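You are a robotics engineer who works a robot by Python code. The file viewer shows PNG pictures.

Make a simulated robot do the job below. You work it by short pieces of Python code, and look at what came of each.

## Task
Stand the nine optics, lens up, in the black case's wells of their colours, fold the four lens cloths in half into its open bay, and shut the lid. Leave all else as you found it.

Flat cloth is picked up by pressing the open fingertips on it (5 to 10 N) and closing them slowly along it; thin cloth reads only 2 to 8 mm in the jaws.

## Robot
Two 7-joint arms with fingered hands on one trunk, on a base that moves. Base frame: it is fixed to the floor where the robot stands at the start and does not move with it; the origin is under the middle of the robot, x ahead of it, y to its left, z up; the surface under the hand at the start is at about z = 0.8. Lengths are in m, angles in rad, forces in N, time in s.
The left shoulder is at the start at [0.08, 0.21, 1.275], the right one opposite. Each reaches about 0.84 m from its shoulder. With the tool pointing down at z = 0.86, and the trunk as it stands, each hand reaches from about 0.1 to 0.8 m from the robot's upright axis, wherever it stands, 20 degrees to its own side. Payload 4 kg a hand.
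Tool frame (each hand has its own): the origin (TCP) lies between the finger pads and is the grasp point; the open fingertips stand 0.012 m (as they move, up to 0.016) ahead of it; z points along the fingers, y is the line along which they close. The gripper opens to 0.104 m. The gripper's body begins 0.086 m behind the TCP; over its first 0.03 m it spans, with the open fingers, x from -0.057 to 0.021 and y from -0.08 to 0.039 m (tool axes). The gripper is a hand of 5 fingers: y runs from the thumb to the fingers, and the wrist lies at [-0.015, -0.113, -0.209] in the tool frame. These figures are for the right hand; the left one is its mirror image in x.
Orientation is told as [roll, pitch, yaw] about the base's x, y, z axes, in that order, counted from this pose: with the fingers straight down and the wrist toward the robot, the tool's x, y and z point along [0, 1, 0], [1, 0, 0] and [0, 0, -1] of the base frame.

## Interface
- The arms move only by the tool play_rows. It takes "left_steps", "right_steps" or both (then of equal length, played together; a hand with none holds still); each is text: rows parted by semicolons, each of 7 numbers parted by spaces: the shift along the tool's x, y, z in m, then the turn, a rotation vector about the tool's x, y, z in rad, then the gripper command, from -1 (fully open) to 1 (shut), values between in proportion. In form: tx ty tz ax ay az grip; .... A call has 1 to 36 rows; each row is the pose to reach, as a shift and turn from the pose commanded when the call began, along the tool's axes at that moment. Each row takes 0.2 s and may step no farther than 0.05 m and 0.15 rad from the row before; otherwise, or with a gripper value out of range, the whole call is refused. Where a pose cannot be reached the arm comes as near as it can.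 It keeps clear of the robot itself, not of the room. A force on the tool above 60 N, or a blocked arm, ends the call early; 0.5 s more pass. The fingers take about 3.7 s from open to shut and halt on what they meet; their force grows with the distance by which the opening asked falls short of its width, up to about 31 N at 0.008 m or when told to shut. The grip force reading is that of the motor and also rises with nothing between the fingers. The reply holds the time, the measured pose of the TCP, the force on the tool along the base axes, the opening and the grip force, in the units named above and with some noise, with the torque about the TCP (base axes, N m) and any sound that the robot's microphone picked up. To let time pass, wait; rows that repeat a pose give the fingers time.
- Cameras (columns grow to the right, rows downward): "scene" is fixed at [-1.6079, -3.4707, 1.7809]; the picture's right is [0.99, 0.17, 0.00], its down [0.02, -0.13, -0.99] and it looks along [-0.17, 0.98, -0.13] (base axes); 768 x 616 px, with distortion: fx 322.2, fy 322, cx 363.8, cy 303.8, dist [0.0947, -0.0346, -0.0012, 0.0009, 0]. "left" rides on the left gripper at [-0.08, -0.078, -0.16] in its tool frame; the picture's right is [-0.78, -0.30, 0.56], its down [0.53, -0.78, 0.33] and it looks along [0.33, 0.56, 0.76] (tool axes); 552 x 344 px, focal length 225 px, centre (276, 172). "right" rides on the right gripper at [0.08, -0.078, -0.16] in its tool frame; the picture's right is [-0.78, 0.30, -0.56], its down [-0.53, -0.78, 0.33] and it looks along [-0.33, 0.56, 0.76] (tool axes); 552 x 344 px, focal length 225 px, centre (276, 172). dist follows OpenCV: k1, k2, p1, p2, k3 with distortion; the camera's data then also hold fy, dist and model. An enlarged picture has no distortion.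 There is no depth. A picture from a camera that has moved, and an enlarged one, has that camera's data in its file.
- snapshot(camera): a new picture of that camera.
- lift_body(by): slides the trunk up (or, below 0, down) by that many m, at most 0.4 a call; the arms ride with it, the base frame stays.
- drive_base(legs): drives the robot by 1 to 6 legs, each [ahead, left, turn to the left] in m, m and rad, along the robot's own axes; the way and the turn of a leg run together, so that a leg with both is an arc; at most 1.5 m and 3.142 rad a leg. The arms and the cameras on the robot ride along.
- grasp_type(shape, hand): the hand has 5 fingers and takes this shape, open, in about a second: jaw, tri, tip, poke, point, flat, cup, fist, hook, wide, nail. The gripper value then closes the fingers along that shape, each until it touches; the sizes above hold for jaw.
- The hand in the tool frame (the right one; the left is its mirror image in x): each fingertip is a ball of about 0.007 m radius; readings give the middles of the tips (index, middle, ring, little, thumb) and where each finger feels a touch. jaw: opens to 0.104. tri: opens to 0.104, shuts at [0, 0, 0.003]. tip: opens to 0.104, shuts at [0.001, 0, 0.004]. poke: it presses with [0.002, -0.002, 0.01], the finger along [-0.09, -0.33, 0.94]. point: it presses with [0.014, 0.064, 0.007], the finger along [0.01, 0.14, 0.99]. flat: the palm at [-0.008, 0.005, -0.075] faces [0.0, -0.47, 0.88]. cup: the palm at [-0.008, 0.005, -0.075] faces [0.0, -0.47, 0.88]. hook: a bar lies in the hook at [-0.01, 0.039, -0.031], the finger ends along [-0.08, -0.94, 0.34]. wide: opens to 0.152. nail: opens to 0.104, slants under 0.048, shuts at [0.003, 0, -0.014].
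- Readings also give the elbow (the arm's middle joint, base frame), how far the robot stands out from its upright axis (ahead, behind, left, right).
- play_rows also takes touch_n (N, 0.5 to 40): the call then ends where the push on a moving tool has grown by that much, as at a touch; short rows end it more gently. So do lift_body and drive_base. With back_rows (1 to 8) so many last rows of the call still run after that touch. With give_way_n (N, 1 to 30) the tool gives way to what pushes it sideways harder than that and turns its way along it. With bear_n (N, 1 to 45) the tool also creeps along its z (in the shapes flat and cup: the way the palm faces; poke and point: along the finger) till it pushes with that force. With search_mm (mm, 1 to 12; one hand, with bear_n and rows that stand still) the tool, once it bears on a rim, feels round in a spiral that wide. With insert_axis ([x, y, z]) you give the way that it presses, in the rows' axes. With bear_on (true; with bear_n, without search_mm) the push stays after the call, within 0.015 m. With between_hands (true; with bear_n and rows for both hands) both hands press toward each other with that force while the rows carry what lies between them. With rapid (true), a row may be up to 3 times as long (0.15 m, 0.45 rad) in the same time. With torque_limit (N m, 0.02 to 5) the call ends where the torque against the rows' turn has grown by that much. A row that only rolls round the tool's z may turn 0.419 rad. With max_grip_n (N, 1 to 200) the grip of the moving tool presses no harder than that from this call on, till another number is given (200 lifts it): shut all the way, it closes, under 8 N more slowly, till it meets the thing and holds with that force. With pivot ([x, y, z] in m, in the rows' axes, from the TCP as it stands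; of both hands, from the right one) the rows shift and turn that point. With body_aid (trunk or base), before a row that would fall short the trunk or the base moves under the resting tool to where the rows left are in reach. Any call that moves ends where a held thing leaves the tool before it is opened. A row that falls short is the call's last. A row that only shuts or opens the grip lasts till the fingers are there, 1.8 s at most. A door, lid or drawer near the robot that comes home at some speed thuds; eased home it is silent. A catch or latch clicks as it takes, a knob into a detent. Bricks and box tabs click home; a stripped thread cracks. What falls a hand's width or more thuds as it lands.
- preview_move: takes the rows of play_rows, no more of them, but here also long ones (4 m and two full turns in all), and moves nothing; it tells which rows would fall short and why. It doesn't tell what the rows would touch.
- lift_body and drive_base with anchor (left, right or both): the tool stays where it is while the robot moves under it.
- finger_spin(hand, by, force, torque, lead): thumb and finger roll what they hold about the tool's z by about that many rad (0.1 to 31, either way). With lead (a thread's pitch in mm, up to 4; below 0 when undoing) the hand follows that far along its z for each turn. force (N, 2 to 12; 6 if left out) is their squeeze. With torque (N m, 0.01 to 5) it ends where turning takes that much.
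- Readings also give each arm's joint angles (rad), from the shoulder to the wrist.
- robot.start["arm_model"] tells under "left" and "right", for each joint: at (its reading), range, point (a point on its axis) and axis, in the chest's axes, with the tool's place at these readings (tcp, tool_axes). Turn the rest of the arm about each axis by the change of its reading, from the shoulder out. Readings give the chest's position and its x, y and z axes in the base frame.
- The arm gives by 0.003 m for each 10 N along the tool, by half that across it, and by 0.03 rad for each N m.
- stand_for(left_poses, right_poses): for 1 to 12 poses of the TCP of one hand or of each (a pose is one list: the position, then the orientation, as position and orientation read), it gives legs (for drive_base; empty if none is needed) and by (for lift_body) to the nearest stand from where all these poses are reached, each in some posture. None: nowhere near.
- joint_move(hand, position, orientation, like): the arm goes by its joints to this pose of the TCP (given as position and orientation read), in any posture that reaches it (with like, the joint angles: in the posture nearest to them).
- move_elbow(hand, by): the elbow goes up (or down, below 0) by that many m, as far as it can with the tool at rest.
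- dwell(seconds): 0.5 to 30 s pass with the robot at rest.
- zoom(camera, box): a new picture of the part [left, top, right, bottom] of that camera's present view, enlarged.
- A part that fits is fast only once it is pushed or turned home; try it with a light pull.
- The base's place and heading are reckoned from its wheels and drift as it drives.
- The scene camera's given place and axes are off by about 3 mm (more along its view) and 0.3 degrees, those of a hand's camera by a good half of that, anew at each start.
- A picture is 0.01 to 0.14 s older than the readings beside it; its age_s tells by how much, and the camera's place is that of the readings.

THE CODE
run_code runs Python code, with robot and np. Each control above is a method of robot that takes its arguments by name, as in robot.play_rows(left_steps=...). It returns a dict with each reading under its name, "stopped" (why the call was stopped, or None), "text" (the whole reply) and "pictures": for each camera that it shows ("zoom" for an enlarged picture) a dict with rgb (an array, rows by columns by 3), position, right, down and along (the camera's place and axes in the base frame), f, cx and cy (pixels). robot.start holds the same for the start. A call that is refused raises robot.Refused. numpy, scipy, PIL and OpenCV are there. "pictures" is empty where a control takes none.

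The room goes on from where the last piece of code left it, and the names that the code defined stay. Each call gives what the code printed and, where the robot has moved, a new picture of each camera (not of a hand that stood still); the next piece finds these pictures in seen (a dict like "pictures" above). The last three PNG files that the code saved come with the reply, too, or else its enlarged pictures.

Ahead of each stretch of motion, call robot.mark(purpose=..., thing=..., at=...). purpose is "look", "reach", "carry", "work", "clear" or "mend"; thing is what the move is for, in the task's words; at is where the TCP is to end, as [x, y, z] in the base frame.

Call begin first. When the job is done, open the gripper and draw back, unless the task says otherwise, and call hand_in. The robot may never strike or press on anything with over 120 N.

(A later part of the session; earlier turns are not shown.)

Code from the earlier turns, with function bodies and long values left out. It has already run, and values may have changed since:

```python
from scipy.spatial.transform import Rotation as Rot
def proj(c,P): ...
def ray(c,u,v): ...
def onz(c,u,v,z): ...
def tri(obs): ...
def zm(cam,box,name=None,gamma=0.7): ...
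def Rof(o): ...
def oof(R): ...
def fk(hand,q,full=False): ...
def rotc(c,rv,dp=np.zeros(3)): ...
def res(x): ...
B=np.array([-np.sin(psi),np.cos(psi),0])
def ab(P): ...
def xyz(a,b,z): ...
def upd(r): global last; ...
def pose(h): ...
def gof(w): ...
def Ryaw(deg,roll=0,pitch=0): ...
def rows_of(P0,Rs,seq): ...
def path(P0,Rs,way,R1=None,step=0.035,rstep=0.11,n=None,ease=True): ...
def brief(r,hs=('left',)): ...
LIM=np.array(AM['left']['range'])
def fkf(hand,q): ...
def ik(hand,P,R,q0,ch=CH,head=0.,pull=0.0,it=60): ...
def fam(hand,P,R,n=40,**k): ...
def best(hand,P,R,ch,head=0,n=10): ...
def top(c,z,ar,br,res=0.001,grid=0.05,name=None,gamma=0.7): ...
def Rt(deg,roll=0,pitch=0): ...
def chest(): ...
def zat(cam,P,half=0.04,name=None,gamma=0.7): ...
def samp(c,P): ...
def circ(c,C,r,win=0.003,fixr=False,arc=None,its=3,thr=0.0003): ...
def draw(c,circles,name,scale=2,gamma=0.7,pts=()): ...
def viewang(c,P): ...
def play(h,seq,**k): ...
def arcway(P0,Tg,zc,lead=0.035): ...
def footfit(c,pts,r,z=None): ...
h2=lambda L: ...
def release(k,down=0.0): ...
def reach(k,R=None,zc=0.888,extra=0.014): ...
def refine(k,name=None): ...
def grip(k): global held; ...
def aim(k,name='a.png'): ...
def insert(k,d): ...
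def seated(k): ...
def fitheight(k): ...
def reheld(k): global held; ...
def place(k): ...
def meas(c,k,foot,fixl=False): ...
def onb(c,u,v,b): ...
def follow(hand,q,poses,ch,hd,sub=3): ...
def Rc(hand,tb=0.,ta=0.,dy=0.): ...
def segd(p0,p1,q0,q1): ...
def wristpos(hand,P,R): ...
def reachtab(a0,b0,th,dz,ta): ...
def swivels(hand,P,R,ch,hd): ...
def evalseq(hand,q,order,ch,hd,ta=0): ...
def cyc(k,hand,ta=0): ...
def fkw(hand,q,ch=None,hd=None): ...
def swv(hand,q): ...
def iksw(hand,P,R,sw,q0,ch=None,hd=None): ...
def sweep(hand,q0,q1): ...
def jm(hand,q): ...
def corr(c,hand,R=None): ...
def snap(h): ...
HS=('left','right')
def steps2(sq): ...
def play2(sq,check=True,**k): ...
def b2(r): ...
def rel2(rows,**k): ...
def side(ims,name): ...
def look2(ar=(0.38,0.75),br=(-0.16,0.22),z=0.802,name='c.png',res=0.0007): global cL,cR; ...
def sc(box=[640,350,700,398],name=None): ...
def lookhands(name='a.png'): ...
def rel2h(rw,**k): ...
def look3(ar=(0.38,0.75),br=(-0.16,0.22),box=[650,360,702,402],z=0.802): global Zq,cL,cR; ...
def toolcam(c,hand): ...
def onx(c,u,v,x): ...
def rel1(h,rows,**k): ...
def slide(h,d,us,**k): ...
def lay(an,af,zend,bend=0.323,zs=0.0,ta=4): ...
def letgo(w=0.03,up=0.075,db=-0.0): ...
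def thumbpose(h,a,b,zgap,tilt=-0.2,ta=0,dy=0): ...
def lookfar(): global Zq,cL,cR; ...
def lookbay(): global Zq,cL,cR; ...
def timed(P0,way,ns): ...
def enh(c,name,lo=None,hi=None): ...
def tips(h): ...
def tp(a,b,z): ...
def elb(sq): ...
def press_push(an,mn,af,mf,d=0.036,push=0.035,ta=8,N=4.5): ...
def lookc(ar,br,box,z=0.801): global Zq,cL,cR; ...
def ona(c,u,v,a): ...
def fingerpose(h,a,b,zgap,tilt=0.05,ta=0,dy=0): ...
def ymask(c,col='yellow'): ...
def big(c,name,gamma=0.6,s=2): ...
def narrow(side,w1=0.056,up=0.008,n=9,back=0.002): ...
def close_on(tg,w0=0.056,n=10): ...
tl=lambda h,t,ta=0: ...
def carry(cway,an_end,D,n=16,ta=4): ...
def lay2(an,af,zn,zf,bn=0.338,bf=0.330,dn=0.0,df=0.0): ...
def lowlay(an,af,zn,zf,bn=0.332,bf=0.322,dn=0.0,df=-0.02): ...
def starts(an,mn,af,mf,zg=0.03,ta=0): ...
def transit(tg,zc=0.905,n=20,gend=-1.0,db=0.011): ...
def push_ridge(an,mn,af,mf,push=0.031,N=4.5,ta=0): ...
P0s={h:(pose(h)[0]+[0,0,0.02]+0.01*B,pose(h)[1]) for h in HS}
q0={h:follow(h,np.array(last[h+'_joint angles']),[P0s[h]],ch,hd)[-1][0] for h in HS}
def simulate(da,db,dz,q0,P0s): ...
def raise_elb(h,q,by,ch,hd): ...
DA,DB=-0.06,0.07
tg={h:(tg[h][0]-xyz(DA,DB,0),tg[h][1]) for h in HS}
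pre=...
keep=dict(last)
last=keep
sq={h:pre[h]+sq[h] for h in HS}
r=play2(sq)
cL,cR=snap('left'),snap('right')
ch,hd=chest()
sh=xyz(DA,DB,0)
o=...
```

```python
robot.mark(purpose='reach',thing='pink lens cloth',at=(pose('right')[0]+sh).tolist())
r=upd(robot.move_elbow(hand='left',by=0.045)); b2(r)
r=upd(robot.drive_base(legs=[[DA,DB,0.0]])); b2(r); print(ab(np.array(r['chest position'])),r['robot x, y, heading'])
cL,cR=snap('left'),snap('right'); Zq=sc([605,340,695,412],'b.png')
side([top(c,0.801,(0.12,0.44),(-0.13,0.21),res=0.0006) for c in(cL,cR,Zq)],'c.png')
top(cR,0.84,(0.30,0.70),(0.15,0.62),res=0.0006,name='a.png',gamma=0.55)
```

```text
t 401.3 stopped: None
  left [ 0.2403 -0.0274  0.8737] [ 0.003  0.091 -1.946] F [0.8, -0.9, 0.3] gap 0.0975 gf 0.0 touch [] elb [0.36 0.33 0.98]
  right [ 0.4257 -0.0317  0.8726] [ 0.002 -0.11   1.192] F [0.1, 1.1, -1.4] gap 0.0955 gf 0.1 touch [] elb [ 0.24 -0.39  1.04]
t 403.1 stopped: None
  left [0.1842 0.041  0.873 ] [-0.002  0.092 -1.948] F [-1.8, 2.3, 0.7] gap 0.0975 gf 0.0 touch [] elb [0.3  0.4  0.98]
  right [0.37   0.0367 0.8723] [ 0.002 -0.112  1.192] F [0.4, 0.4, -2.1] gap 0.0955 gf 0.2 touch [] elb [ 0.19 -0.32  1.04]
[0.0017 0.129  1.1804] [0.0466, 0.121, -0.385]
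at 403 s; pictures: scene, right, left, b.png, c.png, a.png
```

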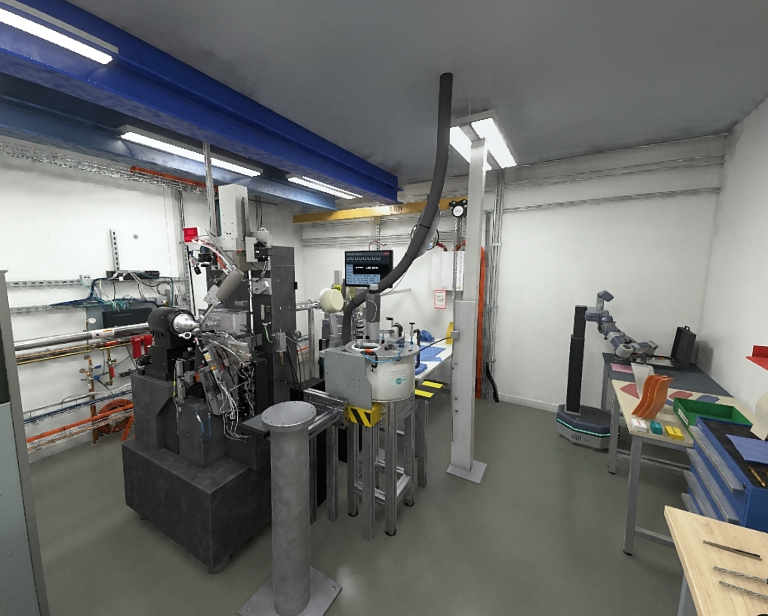

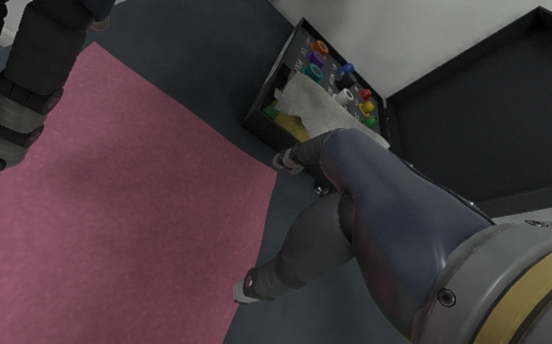

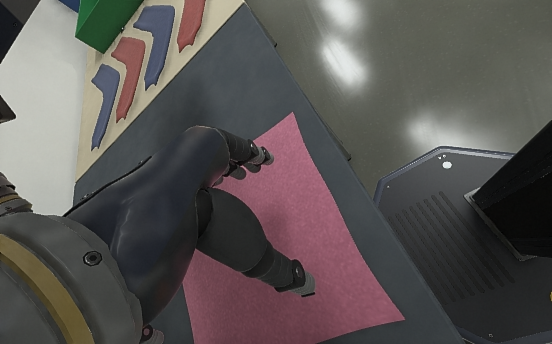

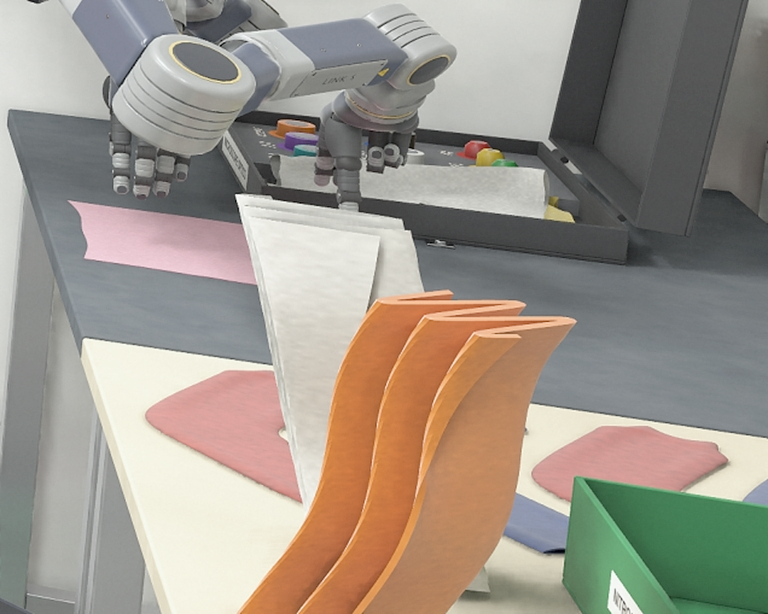

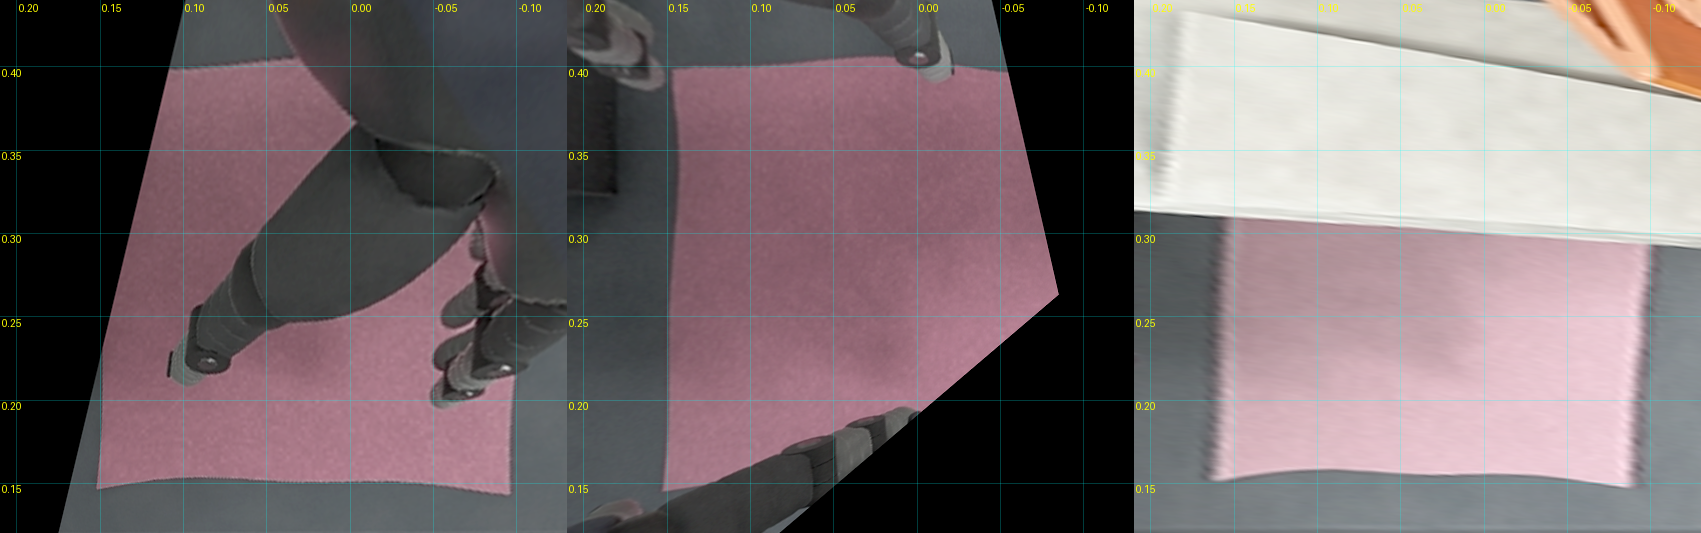

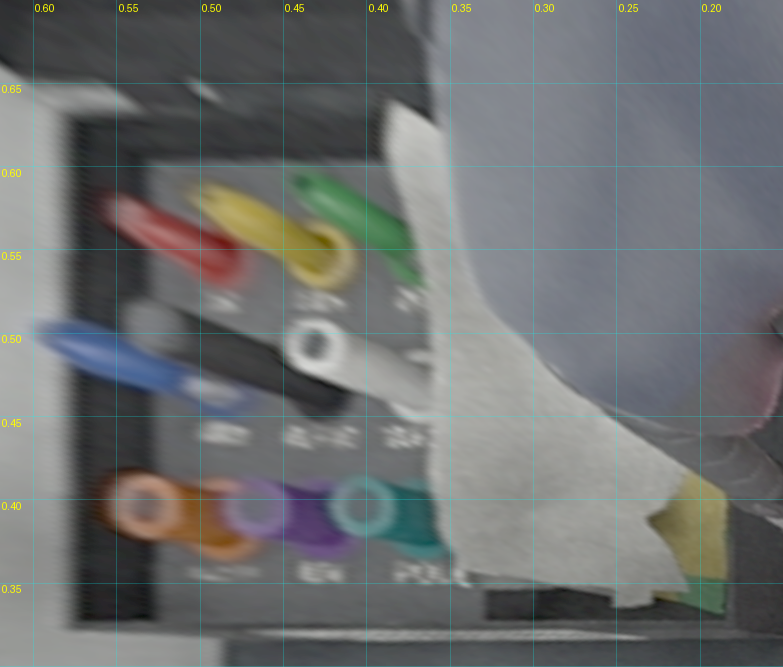

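```python
def push_ridge(an,mn,af,mf,push=0.031,N=5):
    tg={'left':fingerpose('left',an,mn-0.0425,0.0005,tilt=0.09),'right':thumbpose('right',af,mf-0.0375,0.000,tilt=-0.11)}
    sq={h:[(P,R,-1.0) for P,R in path(*pose(h),[tg[h][0]+[0,0,0.010],tg[h][0]],tg[h][1],n=5)]+[(tg[h][0],tg[h][1],-1.0)] for h in HS}
    play2(sq)
    for h in HS: print(tips(h)[[0,1,4]],last[h+'_ft_force'])
    us=[0,0,0,0,0,0.2,0.45,0.75,1]
    sq={h:[(pose(h)[0]+push*u*B,pose(h)[1],-1.0) for u in us] for h in HS}
    return play2(sq,check=False,bear_n=N)
robot.mark(purpose='work',thing='pink lens cloth',at=xyz(0.367,0.072,0.816).tolist())
r=push_ridge(0.184,0.0265,0.367,0.020); b2(r)
for h in HS: print(tips(h)[[0,1,4]])
cL,cR=snap('left'),snap('right')
side([top(c,0.801,(0.12,0.44),(-0.12,0.20),res=0.0006,gamma=0.8) for c in(cL,cR)],'c.png')
cZl=zm('left',[220,90,390,280]); big(cZl,'a.png',gamma=0.8,s=1.6); cZr=zm('right',[0,110,340,344]); big(cZr,'b.png',gamma=0.8,s=1.6)
```

```text
[[ 0.1753 -0.0146  0.8108]
 [ 0.1927 -0.0156  0.809 ]
 [ 0.1801  0.1011  0.8223]] [-0.8, 0.1, -0.3]
[[ 0.3592  0.0963  0.819 ]
 [ 0.3745  0.0998  0.8206]
 [ 0.3662 -0.0186  0.809 ]] [-0.7, 0.9, 0.2]
t 407.5 stopped: None
  left [0.1809 0.0717 0.8166] [ 0.     0.077 -1.946] F [-1.8, -4.5, 3.8] gap 0.0975 gf 0.1 touch [] elb [0.27 0.46 0.98]
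  right [0.3669 0.0705 0.8147] [ 0.    -0.101  1.194] F [-2.2, -2.1, 2.7] gap 0.0932 gf 0.0 touch [] elb [ 0.19 -0.3   1.01]
[[0.1748 0.0144 0.81  ]
 [0.1918 0.0106 0.809 ]
 [0.1796 0.1317 0.8195]]
[[0.3596 0.1261 0.8163]
 [0.3745 0.1293 0.8175]
 [0.3667 0.0122 0.8076]]
at 409 s; pictures: scene, right, left, c.png, a.png, b.png
```

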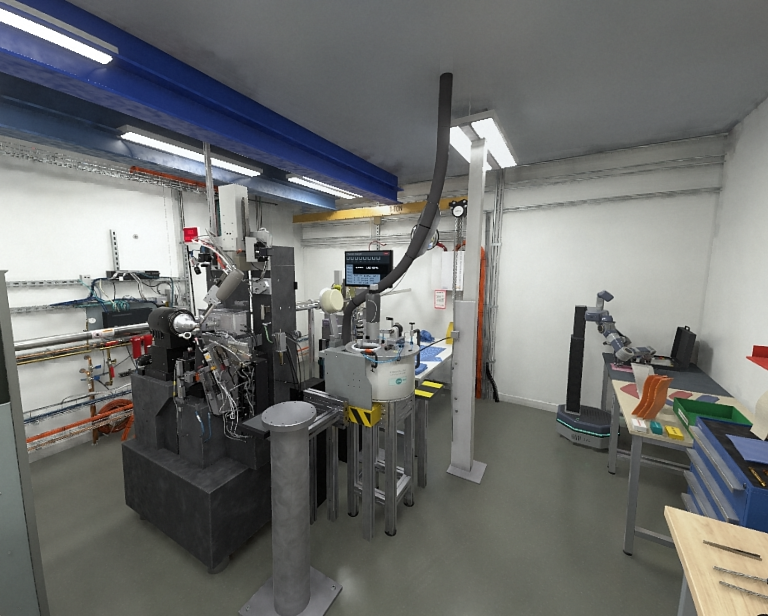

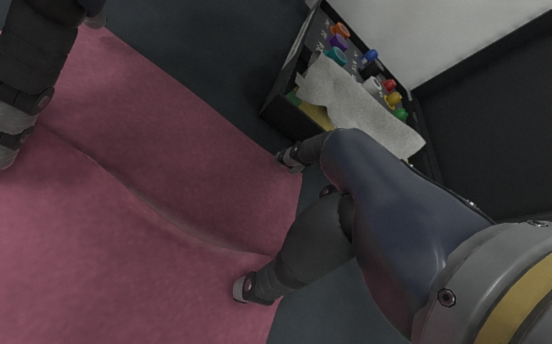

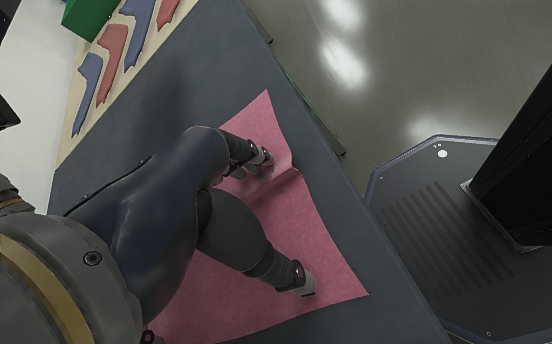

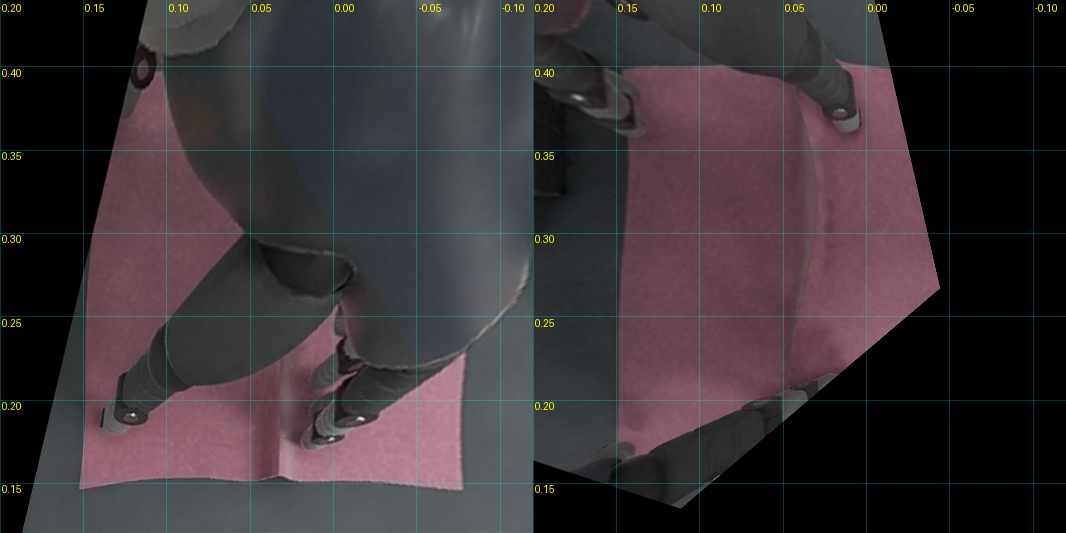

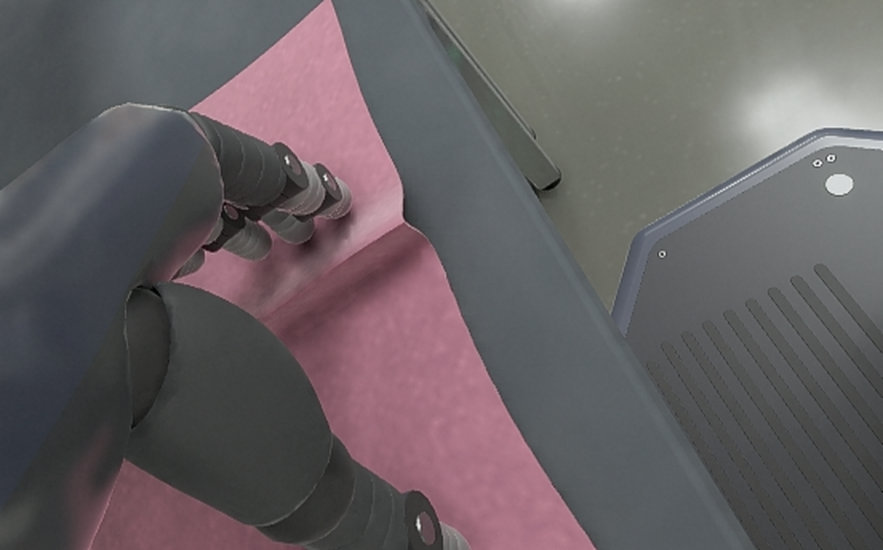

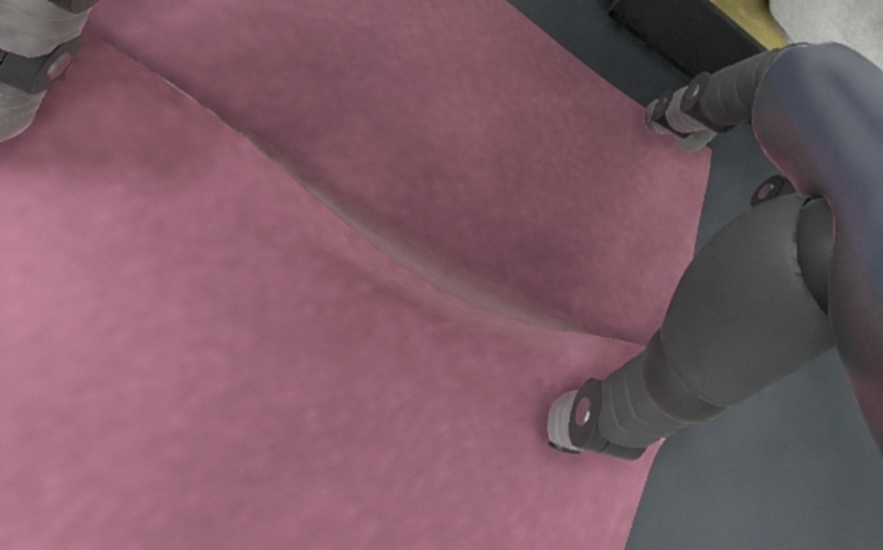

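```python
sq={}; n=9
for h in HS:
    P0,Rs=pose(h); P1=P0+0.0075*B
    s=[(P0+0.004*B,Rs,-1.0),(P1,Rs,-1.0),(P1,Rs,-1.0),(P1+[0,0,0.0085],Rs,-1.0)]
    for i in range(1,n+1):
        w=0.104+(0.056-0.104)*i/n; s.append((P1+[0,0,0.0085]-((0.104-w)/2+0.003*min(1,i/3))*B,Rs,gof(w)))
    sq[h]=s
robot.mark(purpose='reach',thing='pink lens cloth',at=xyz(0.367,0.038,0.817).tolist())
r=play2(sq); b2(r)
for h in HS: print(tips(h)[[0,1,4]])
cL,cR=snap('left'),snap('right')
side([top(c,0.801,(0.12,0.44),(-0.12,0.20),res=0.0006,gamma=0.8) for c in(cL,cR)],'c.png')
side([top(c,0.817,(0.12,0.44),(-0.12,0.20),res=0.0006,gamma=0.8) for c in(cL,cR)],'b.png')
cZr=zm('right',[160,140,330,320]); cZl=zm('left',[200,130,380,300])
side([draw(cZl,[],None,1,gamma=0.8),draw(cZr,[],None,1,gamma=0.8)],'a.png')
```

```text
t 411.8 stopped: None
  left [0.1817 0.0544 0.8221] [-0.002  0.092 -1.946] F [-1.2, 0.0, -1.5] gap 0.0546 gf 0.1 touch [] elb [0.28 0.43 0.97]
  right [0.3666 0.0529 0.8208] [ 0.002 -0.112  1.194] F [-0.8, 0.8, -0.1] gap 0.0562 gf 0.1 touch [] elb [ 0.18 -0.31  1.01]
[[0.1754 0.0178 0.8146]
 [0.1926 0.0202 0.815 ]
 [0.1815 0.0853 0.8223]]
[[0.3589 0.0881 0.8205]
 [0.3757 0.0882 0.8199]
 [0.367  0.0175 0.814 ]]
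at 412 s; pictures: scene, right, left, c.png, b.png, a.png
```

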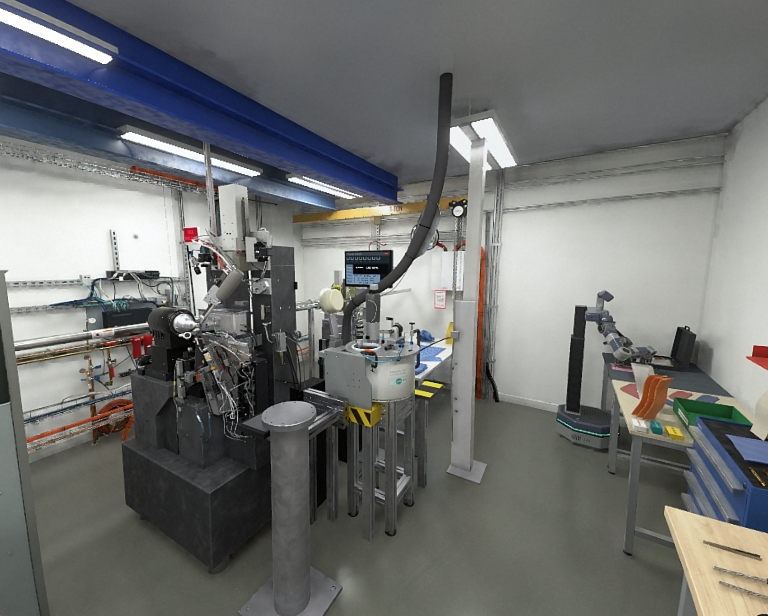

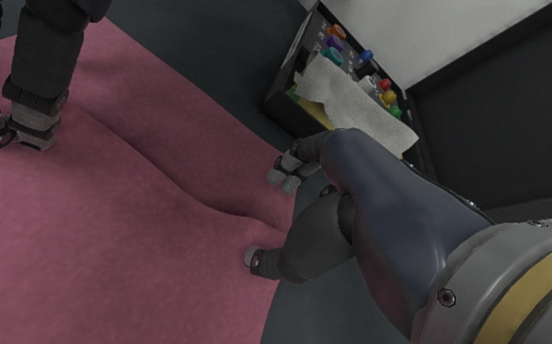

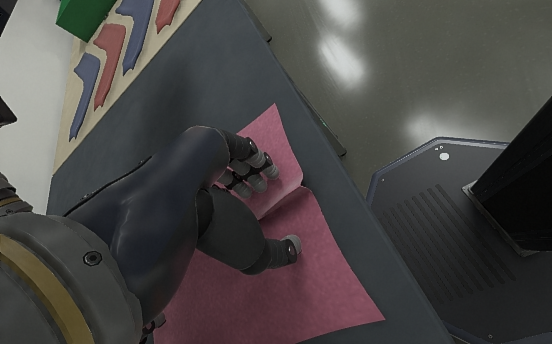

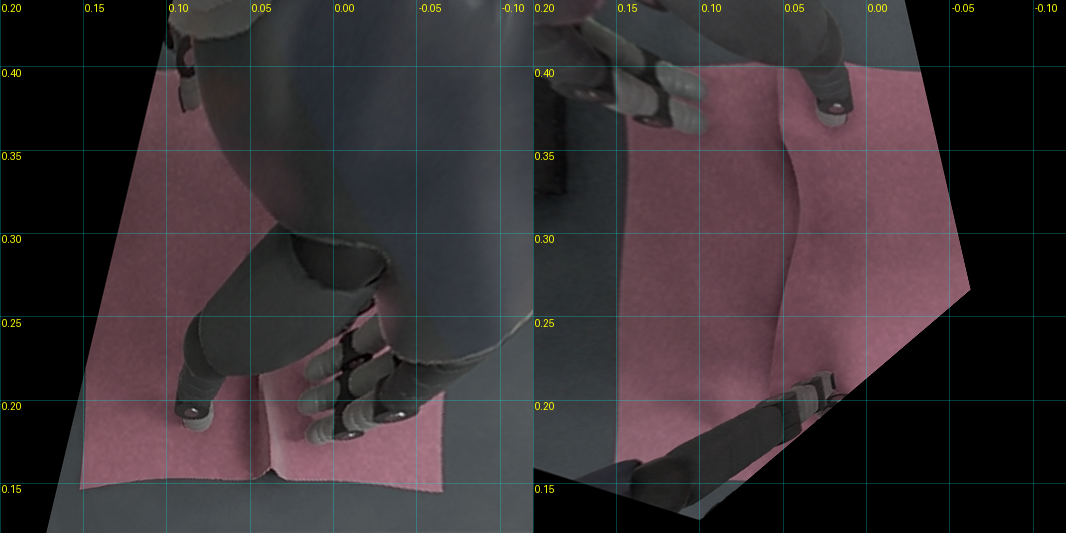

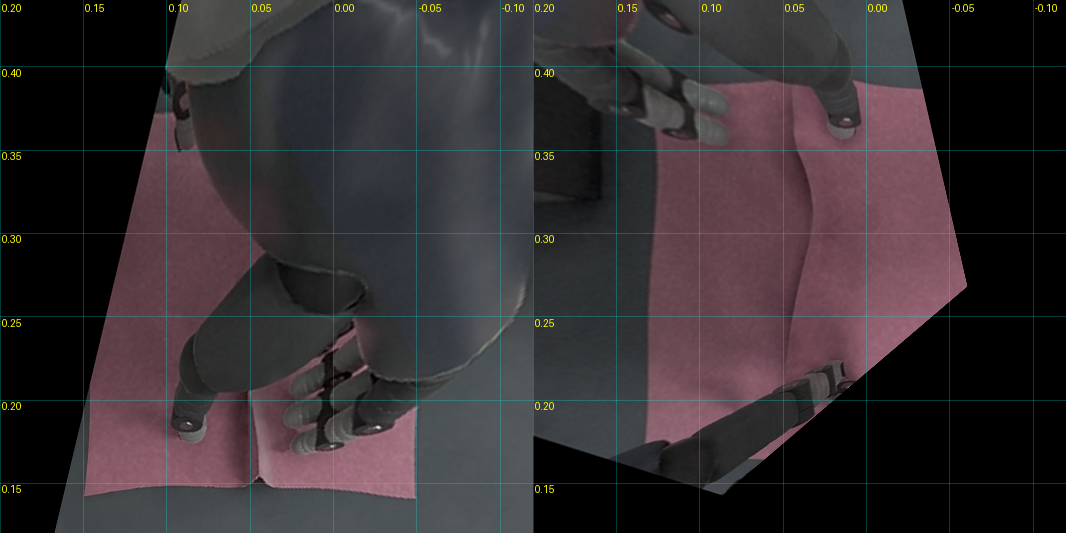

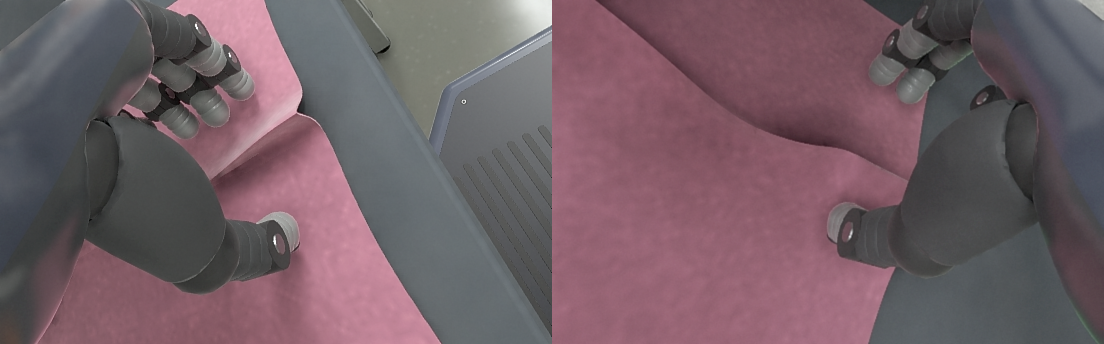

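```python
def close_on(tg,w0=0.056,n=10,**k):
    sq={}
    for h in HS:
        P0,Rs=pose(h); Pt,Rq=tg[h]; rv=Rot.from_matrix(Rq@Rs.T).as_rotvec(); s=[]
        for i in range(1,n+1):
            kk=min(1,i/4); P=P0+(Pt-P0)*min(1,i/5); P[2]=P0[2]+(Pt[2]-P0[2])*kk
            s.append((P,Rot.from_rotvec(rv*kk).as_matrix()@Rs,gof(w0*(1-i/n))))
        s+=[(Pt,Rq,1.0)]*3
        sq[h]=s
    return play2(sq,**k)
robot.mark(purpose='reach',thing='pink lens cloth',at=xyz(0.367,0.042,0.8177).tolist())
r=close_on({'left':(xyz(0.180,0.0485,0.8185),tl('left',0.0)),'right':(xyz(0.368,0.0415,0.8177),tl('right',0.0,0))},max_grip_n=12); b2(r)
print(last['left_fingertips'],last['right_fingertips'])
cZr=zm('right',[160,140,330,320]); cZl=zm('left',[200,130,380,300])
side([draw(cZl,[],None,1,gamma=0.8),draw(cZr,[],None,1,gamma=0.8)],'a.png')
if r['stopped'] is None:
    sq={h:[(pose(h)[0]+[0,0,z],pose(h)[1],1.0) for z in (0.006,0.016,0.028,0.04)] for h in HS}
    robot.mark(purpose='carry',thing='pink lens cloth',at=sq['right'][-1][0].tolist())
    r=play2(sq); b2(r)
cL,cR=snap('left'),snap('right')
side([top(c,0.801,(0.12,0.44),(-0.12,0.20),res=0.0006,gamma=0.8) for c in(cL,cR)],'c.png')
```

```text
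t 416.9 stopped: None
  left [0.1798 0.0487 0.8187] [ 0.    -0.005 -1.946] F [-1.07, 0.82, -0.85] gap 0.0 gf 12.1 touch [] elb [0.26 0.45 0.97]
  right [0.3678 0.0416 0.8181] [-0.003  0.004  1.192] F [-0.51, 0.45, -0.24] gap 0.0023 gf 12.0 touch [] elb [ 0.2  -0.31  1.03]
[[-0.0062, 0.007, 0.0039], [0.0105, 0.0042, 0.0038], [0.0264, 0.0, -0.0003], [0.041, 0.0018, -0.0122], [0.0001, -0.0077, 0.0029]] [[0.0091, 0.0059, 0.0023], [-0.0086, 0.0045, 0.0024], [-0.0242, -0.0033, -0.0668], [-0.0369, -0.0064, -0.0704], [0.0009, -0.0002, 0.0002]]
t 418.3 stopped: stopped in row 3 (right hand): the held thing left the tool; the commanded pose is now the measured one
  left [0.1796 0.049  0.8444] [ 0.    -0.005 -1.946] F [-0.1, 0.9, -2.5] gap 0.0 gf 11.9 touch [] elb [0.27 0.44 0.97]
  right [0.3675 0.0417 0.844 ] [-0.003  0.005  1.192] F [-0.9, -0.5, -0.7] gap 0.0012 gf 11.6 touch [] elb [ 0.2  -0.31  1.04]
at 418 s; pictures: scene, right, left, a.png, c.png
```

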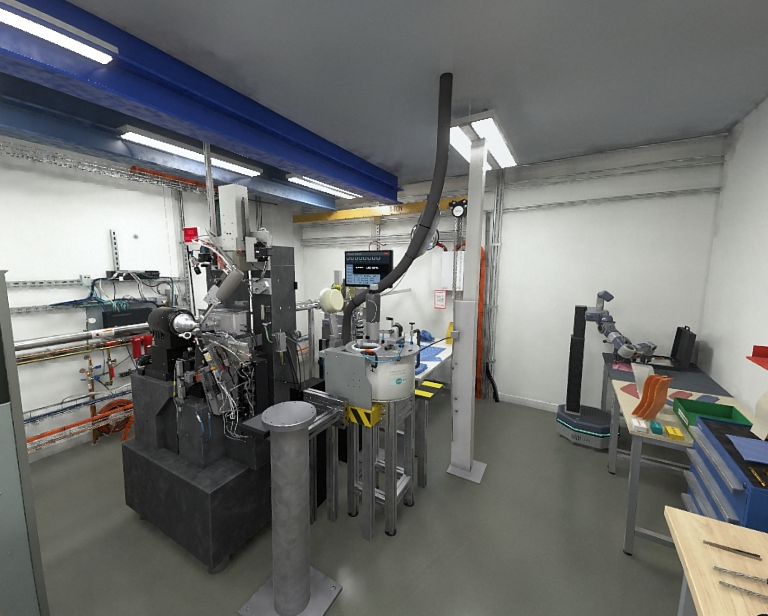

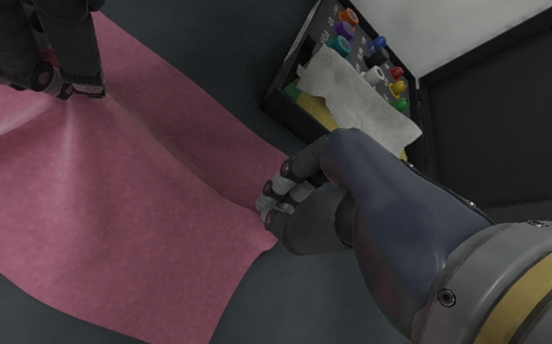

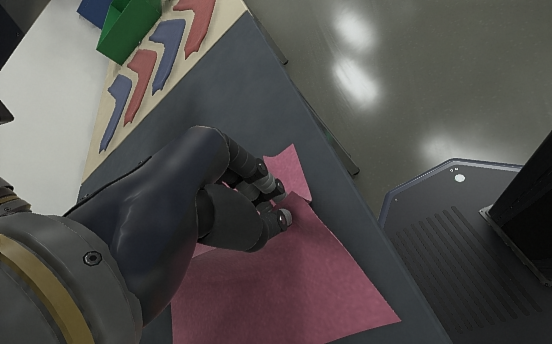

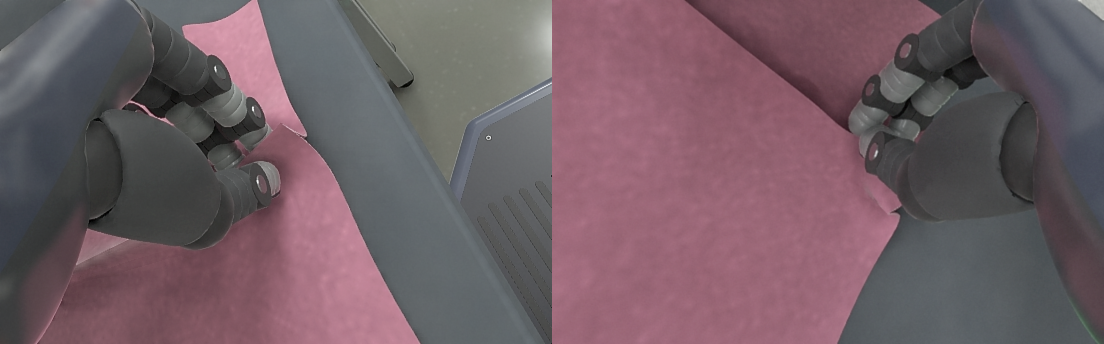

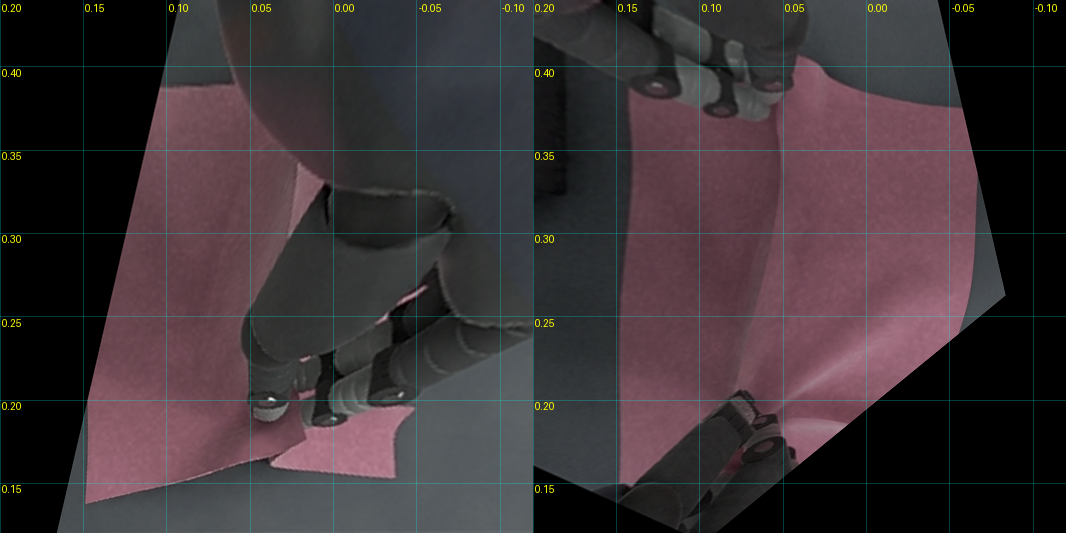

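```python
cZr=zm('right',[170,140,330,300]); big(cZr,'a.png',gamma=0.7,s=1.8)
cZl=zm('left',[150,130,380,330]); big(cZl,'b.png',gamma=0.7,s=1.8)
Zq=sc([608,356,648,386],'c.png')
```

```text
at 418 s; pictures: a.png, b.png, c.png
```

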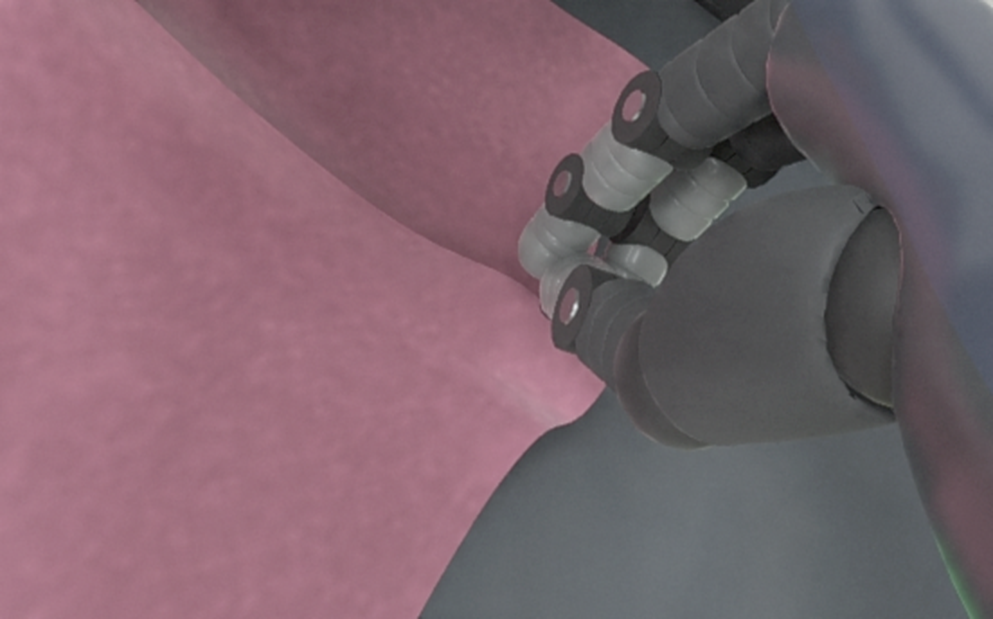

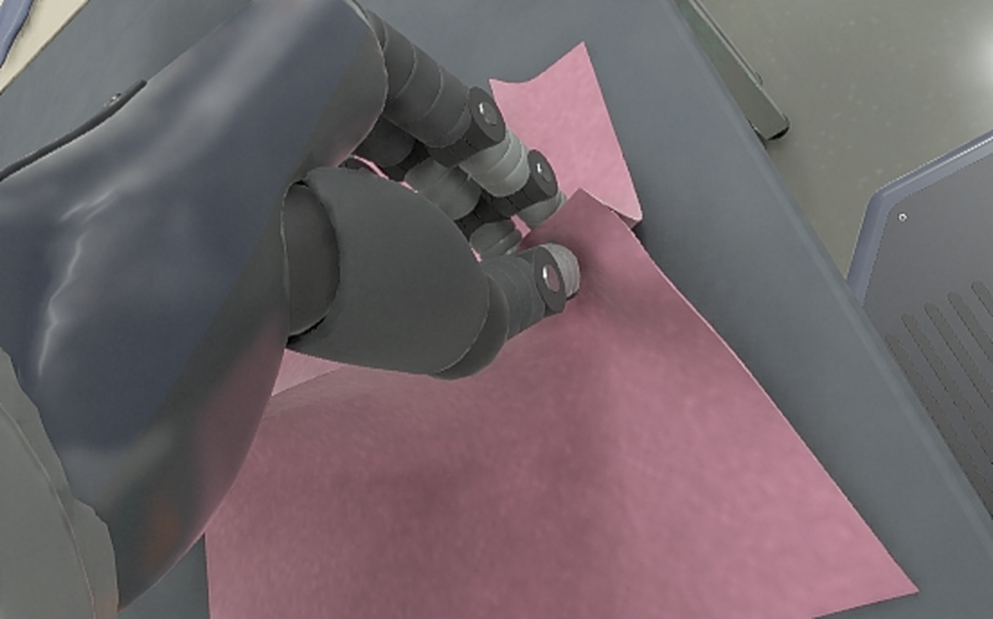

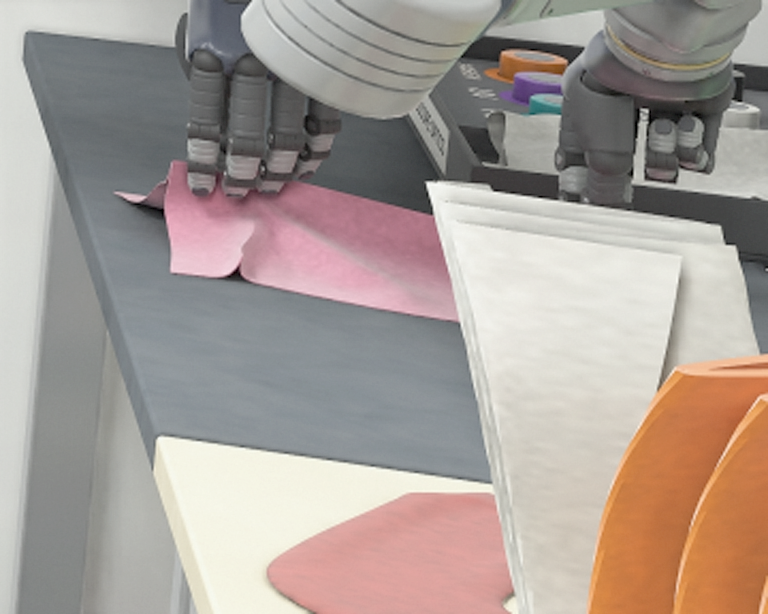

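```python
P0,Rs=pose('right'); Pt=xyz(0.362,0.042,0.8185)
seq=[(P0,Rs,gof(0.01)),(P0,Rs,gof(0.018)),(P0-[0,0,0.002],Rs,gof(0.026)),(P0-[0,0,0.005],Rs,gof(0.034))]
P1=seq[-1][0]; seq+=[(P1+(Pt-P1)*u,Rs,gof(0.04)) for u in (0.2,0.5,0.8,1,1)]
robot.mark(purpose='mend',thing='pink lens cloth',at=Pt.tolist())
r=play('right',seq); b2(r); print(tips('right')[[0,1,4]])
cZr=zm('right',[170,140,330,300]); big(cZr,'a.png',gamma=0.7,s=1.8)
cL,cR=snap('left'),snap('right')
side([top(cR,z,(0.24,0.44),(-0.08,0.16),res=0.0004,gamma=0.8,grid=0.02) for z in(0.801,0.82)],'c.png')
```

```text
t 421.2 stopped: None
  left [0.1793 0.0487 0.8445] [ 0.    -0.005 -1.946] F [-0.8, -0.3, -1.3] gap 0.0 gf 11.8 touch [] elb [0.27 0.44 0.97]
  right [0.3616 0.0422 0.8184] [-0.004  0.003  1.194] F [0.7, 0.1, -1.1] gap 0.0378 gf 0.1 touch [] elb [ 0.19 -0.31  1.02]
[[0.3526 0.0689 0.8141]
 [0.3714 0.0694 0.814 ]
 [0.3613 0.0137 0.8155]]
at 421 s; pictures: scene, right, a.png, c.png
```

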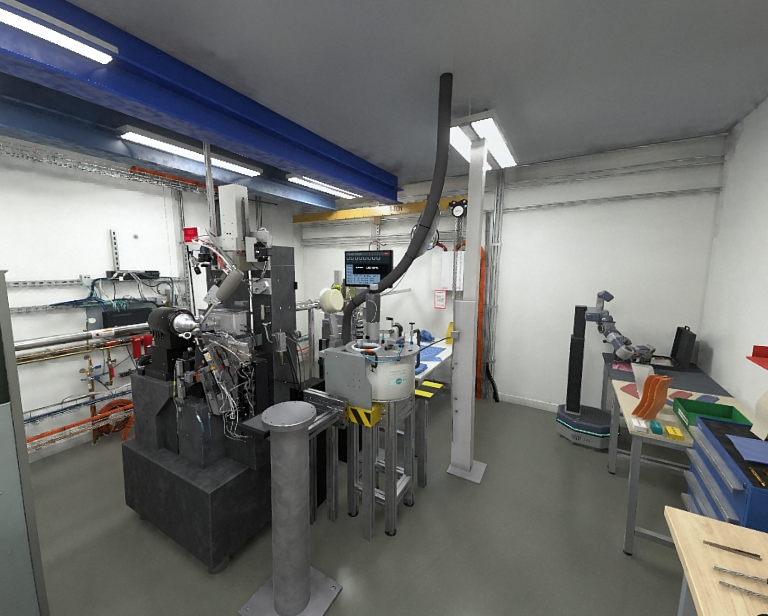

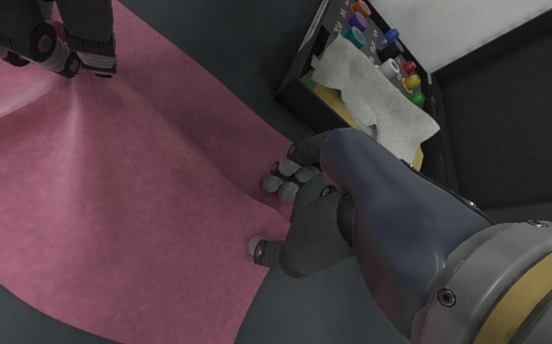

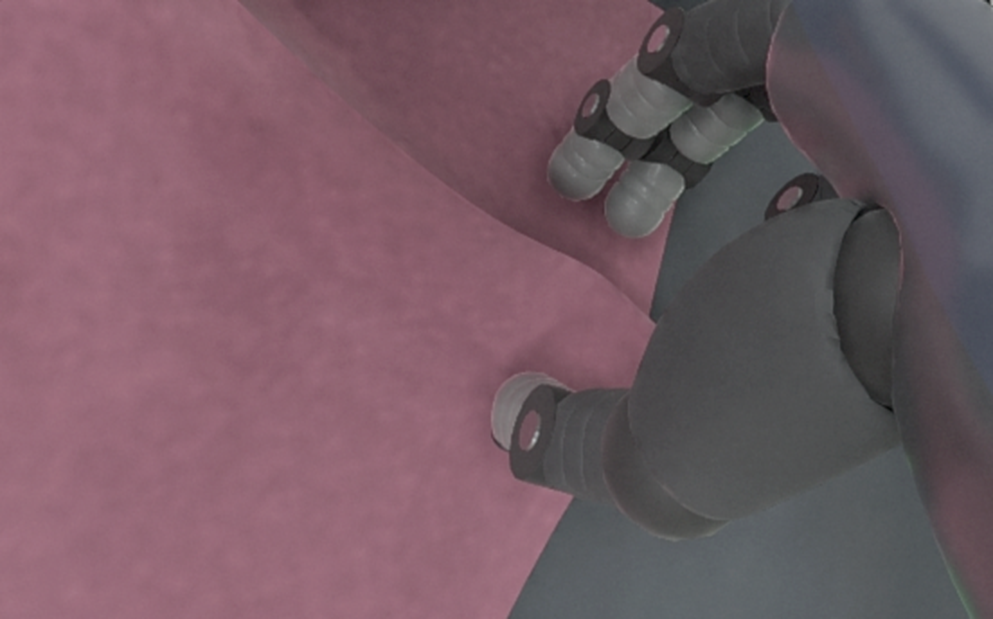

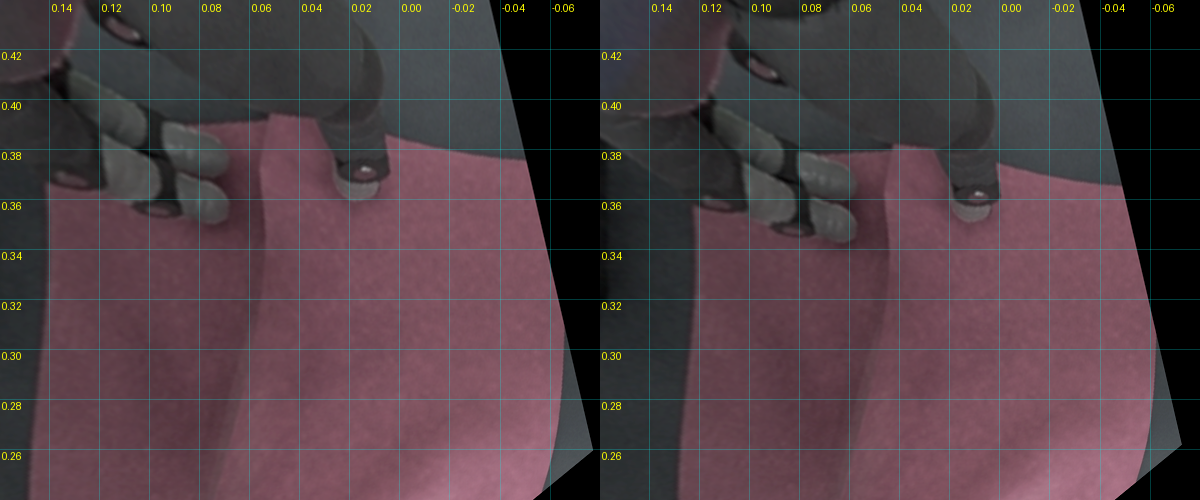

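```python
P0,Rs=pose('right'); Pt=xyz(0.353,0.044,0.8162); n=8
seq=[(P0+(Pt-P0)*min(1,i/3),Rs,gof(0.04*(1-i/n))) for i in range(1,n+1)]+[(Pt,Rs,1.0)]*3
robot.mark(purpose='mend',thing='pink lens cloth',at=(Pt+[0,0,0.04]).tolist())
r=play('right',seq,max_grip_n=20); b2(r); print(last['right_fingertips'])
cZr=zm('right',[170,140,330,300]); big(cZr,'a.png',gamma=0.7,s=1.5)
if r['stopped'] is None:
    sq={'right':[(pose('right')[0]+[0,0,z],pose('right')[1],1.0) for z in (0.004,0.012,0.022,0.032,0.04)],
        'left':[(pose('left')[0]+[0,0,z],pose('left')[1],1.0) for z in (0,0,0.002,0.007,0.012)]}
    r=play2(sq,max_grip_n=20); b2(r)
cL,cR=snap('left'),snap('right')
side([top(c,0.801,(0.12,0.44),(-0.12,0.20),res=0.0006,gamma=0.8) for c in(cL,cR)],'c.png')
```

```text
t 425.5 stopped: None
  left [0.1792 0.0488 0.8446] [ 0.    -0.005 -1.946] F [-0.83, -0.74, -1.07] gap 0.0 gf 12.5 touch [] elb [0.27 0.44 0.97]
  right [0.3529 0.0439 0.8159] [-0.003  0.004  1.192] F [-1.45, -1.25, -1.02] gap 0.0023 gf 19.8 touch [] elb [ 0.19 -0.31  1.02]
[[0.0104, 0.0083, 0.0037], [-0.0091, 0.0057, 0.0022], [-0.025, -0.0042, -0.0662], [-0.0373, -0.0049, -0.0706], [0.0025, -0.0047, 0.0007]]
t 426.9 stopped: None
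  left [0.1795 0.0494 0.857 ] [ 0.    -0.005 -1.946] F [-0.1, -0.5, -2.5] gap 0.0 gf 20.1 touch [] elb [0.27 0.44 0.97]
  right [0.3533 0.0437 0.8555] [-0.004  0.003  1.194] F [1.2, 1.0, -2.0] gap 0.002 gf 19.8 touch [] elb [ 0.2  -0.32  1.04]
at 427 s; pictures: scene, right, left, a.png, c.png
```

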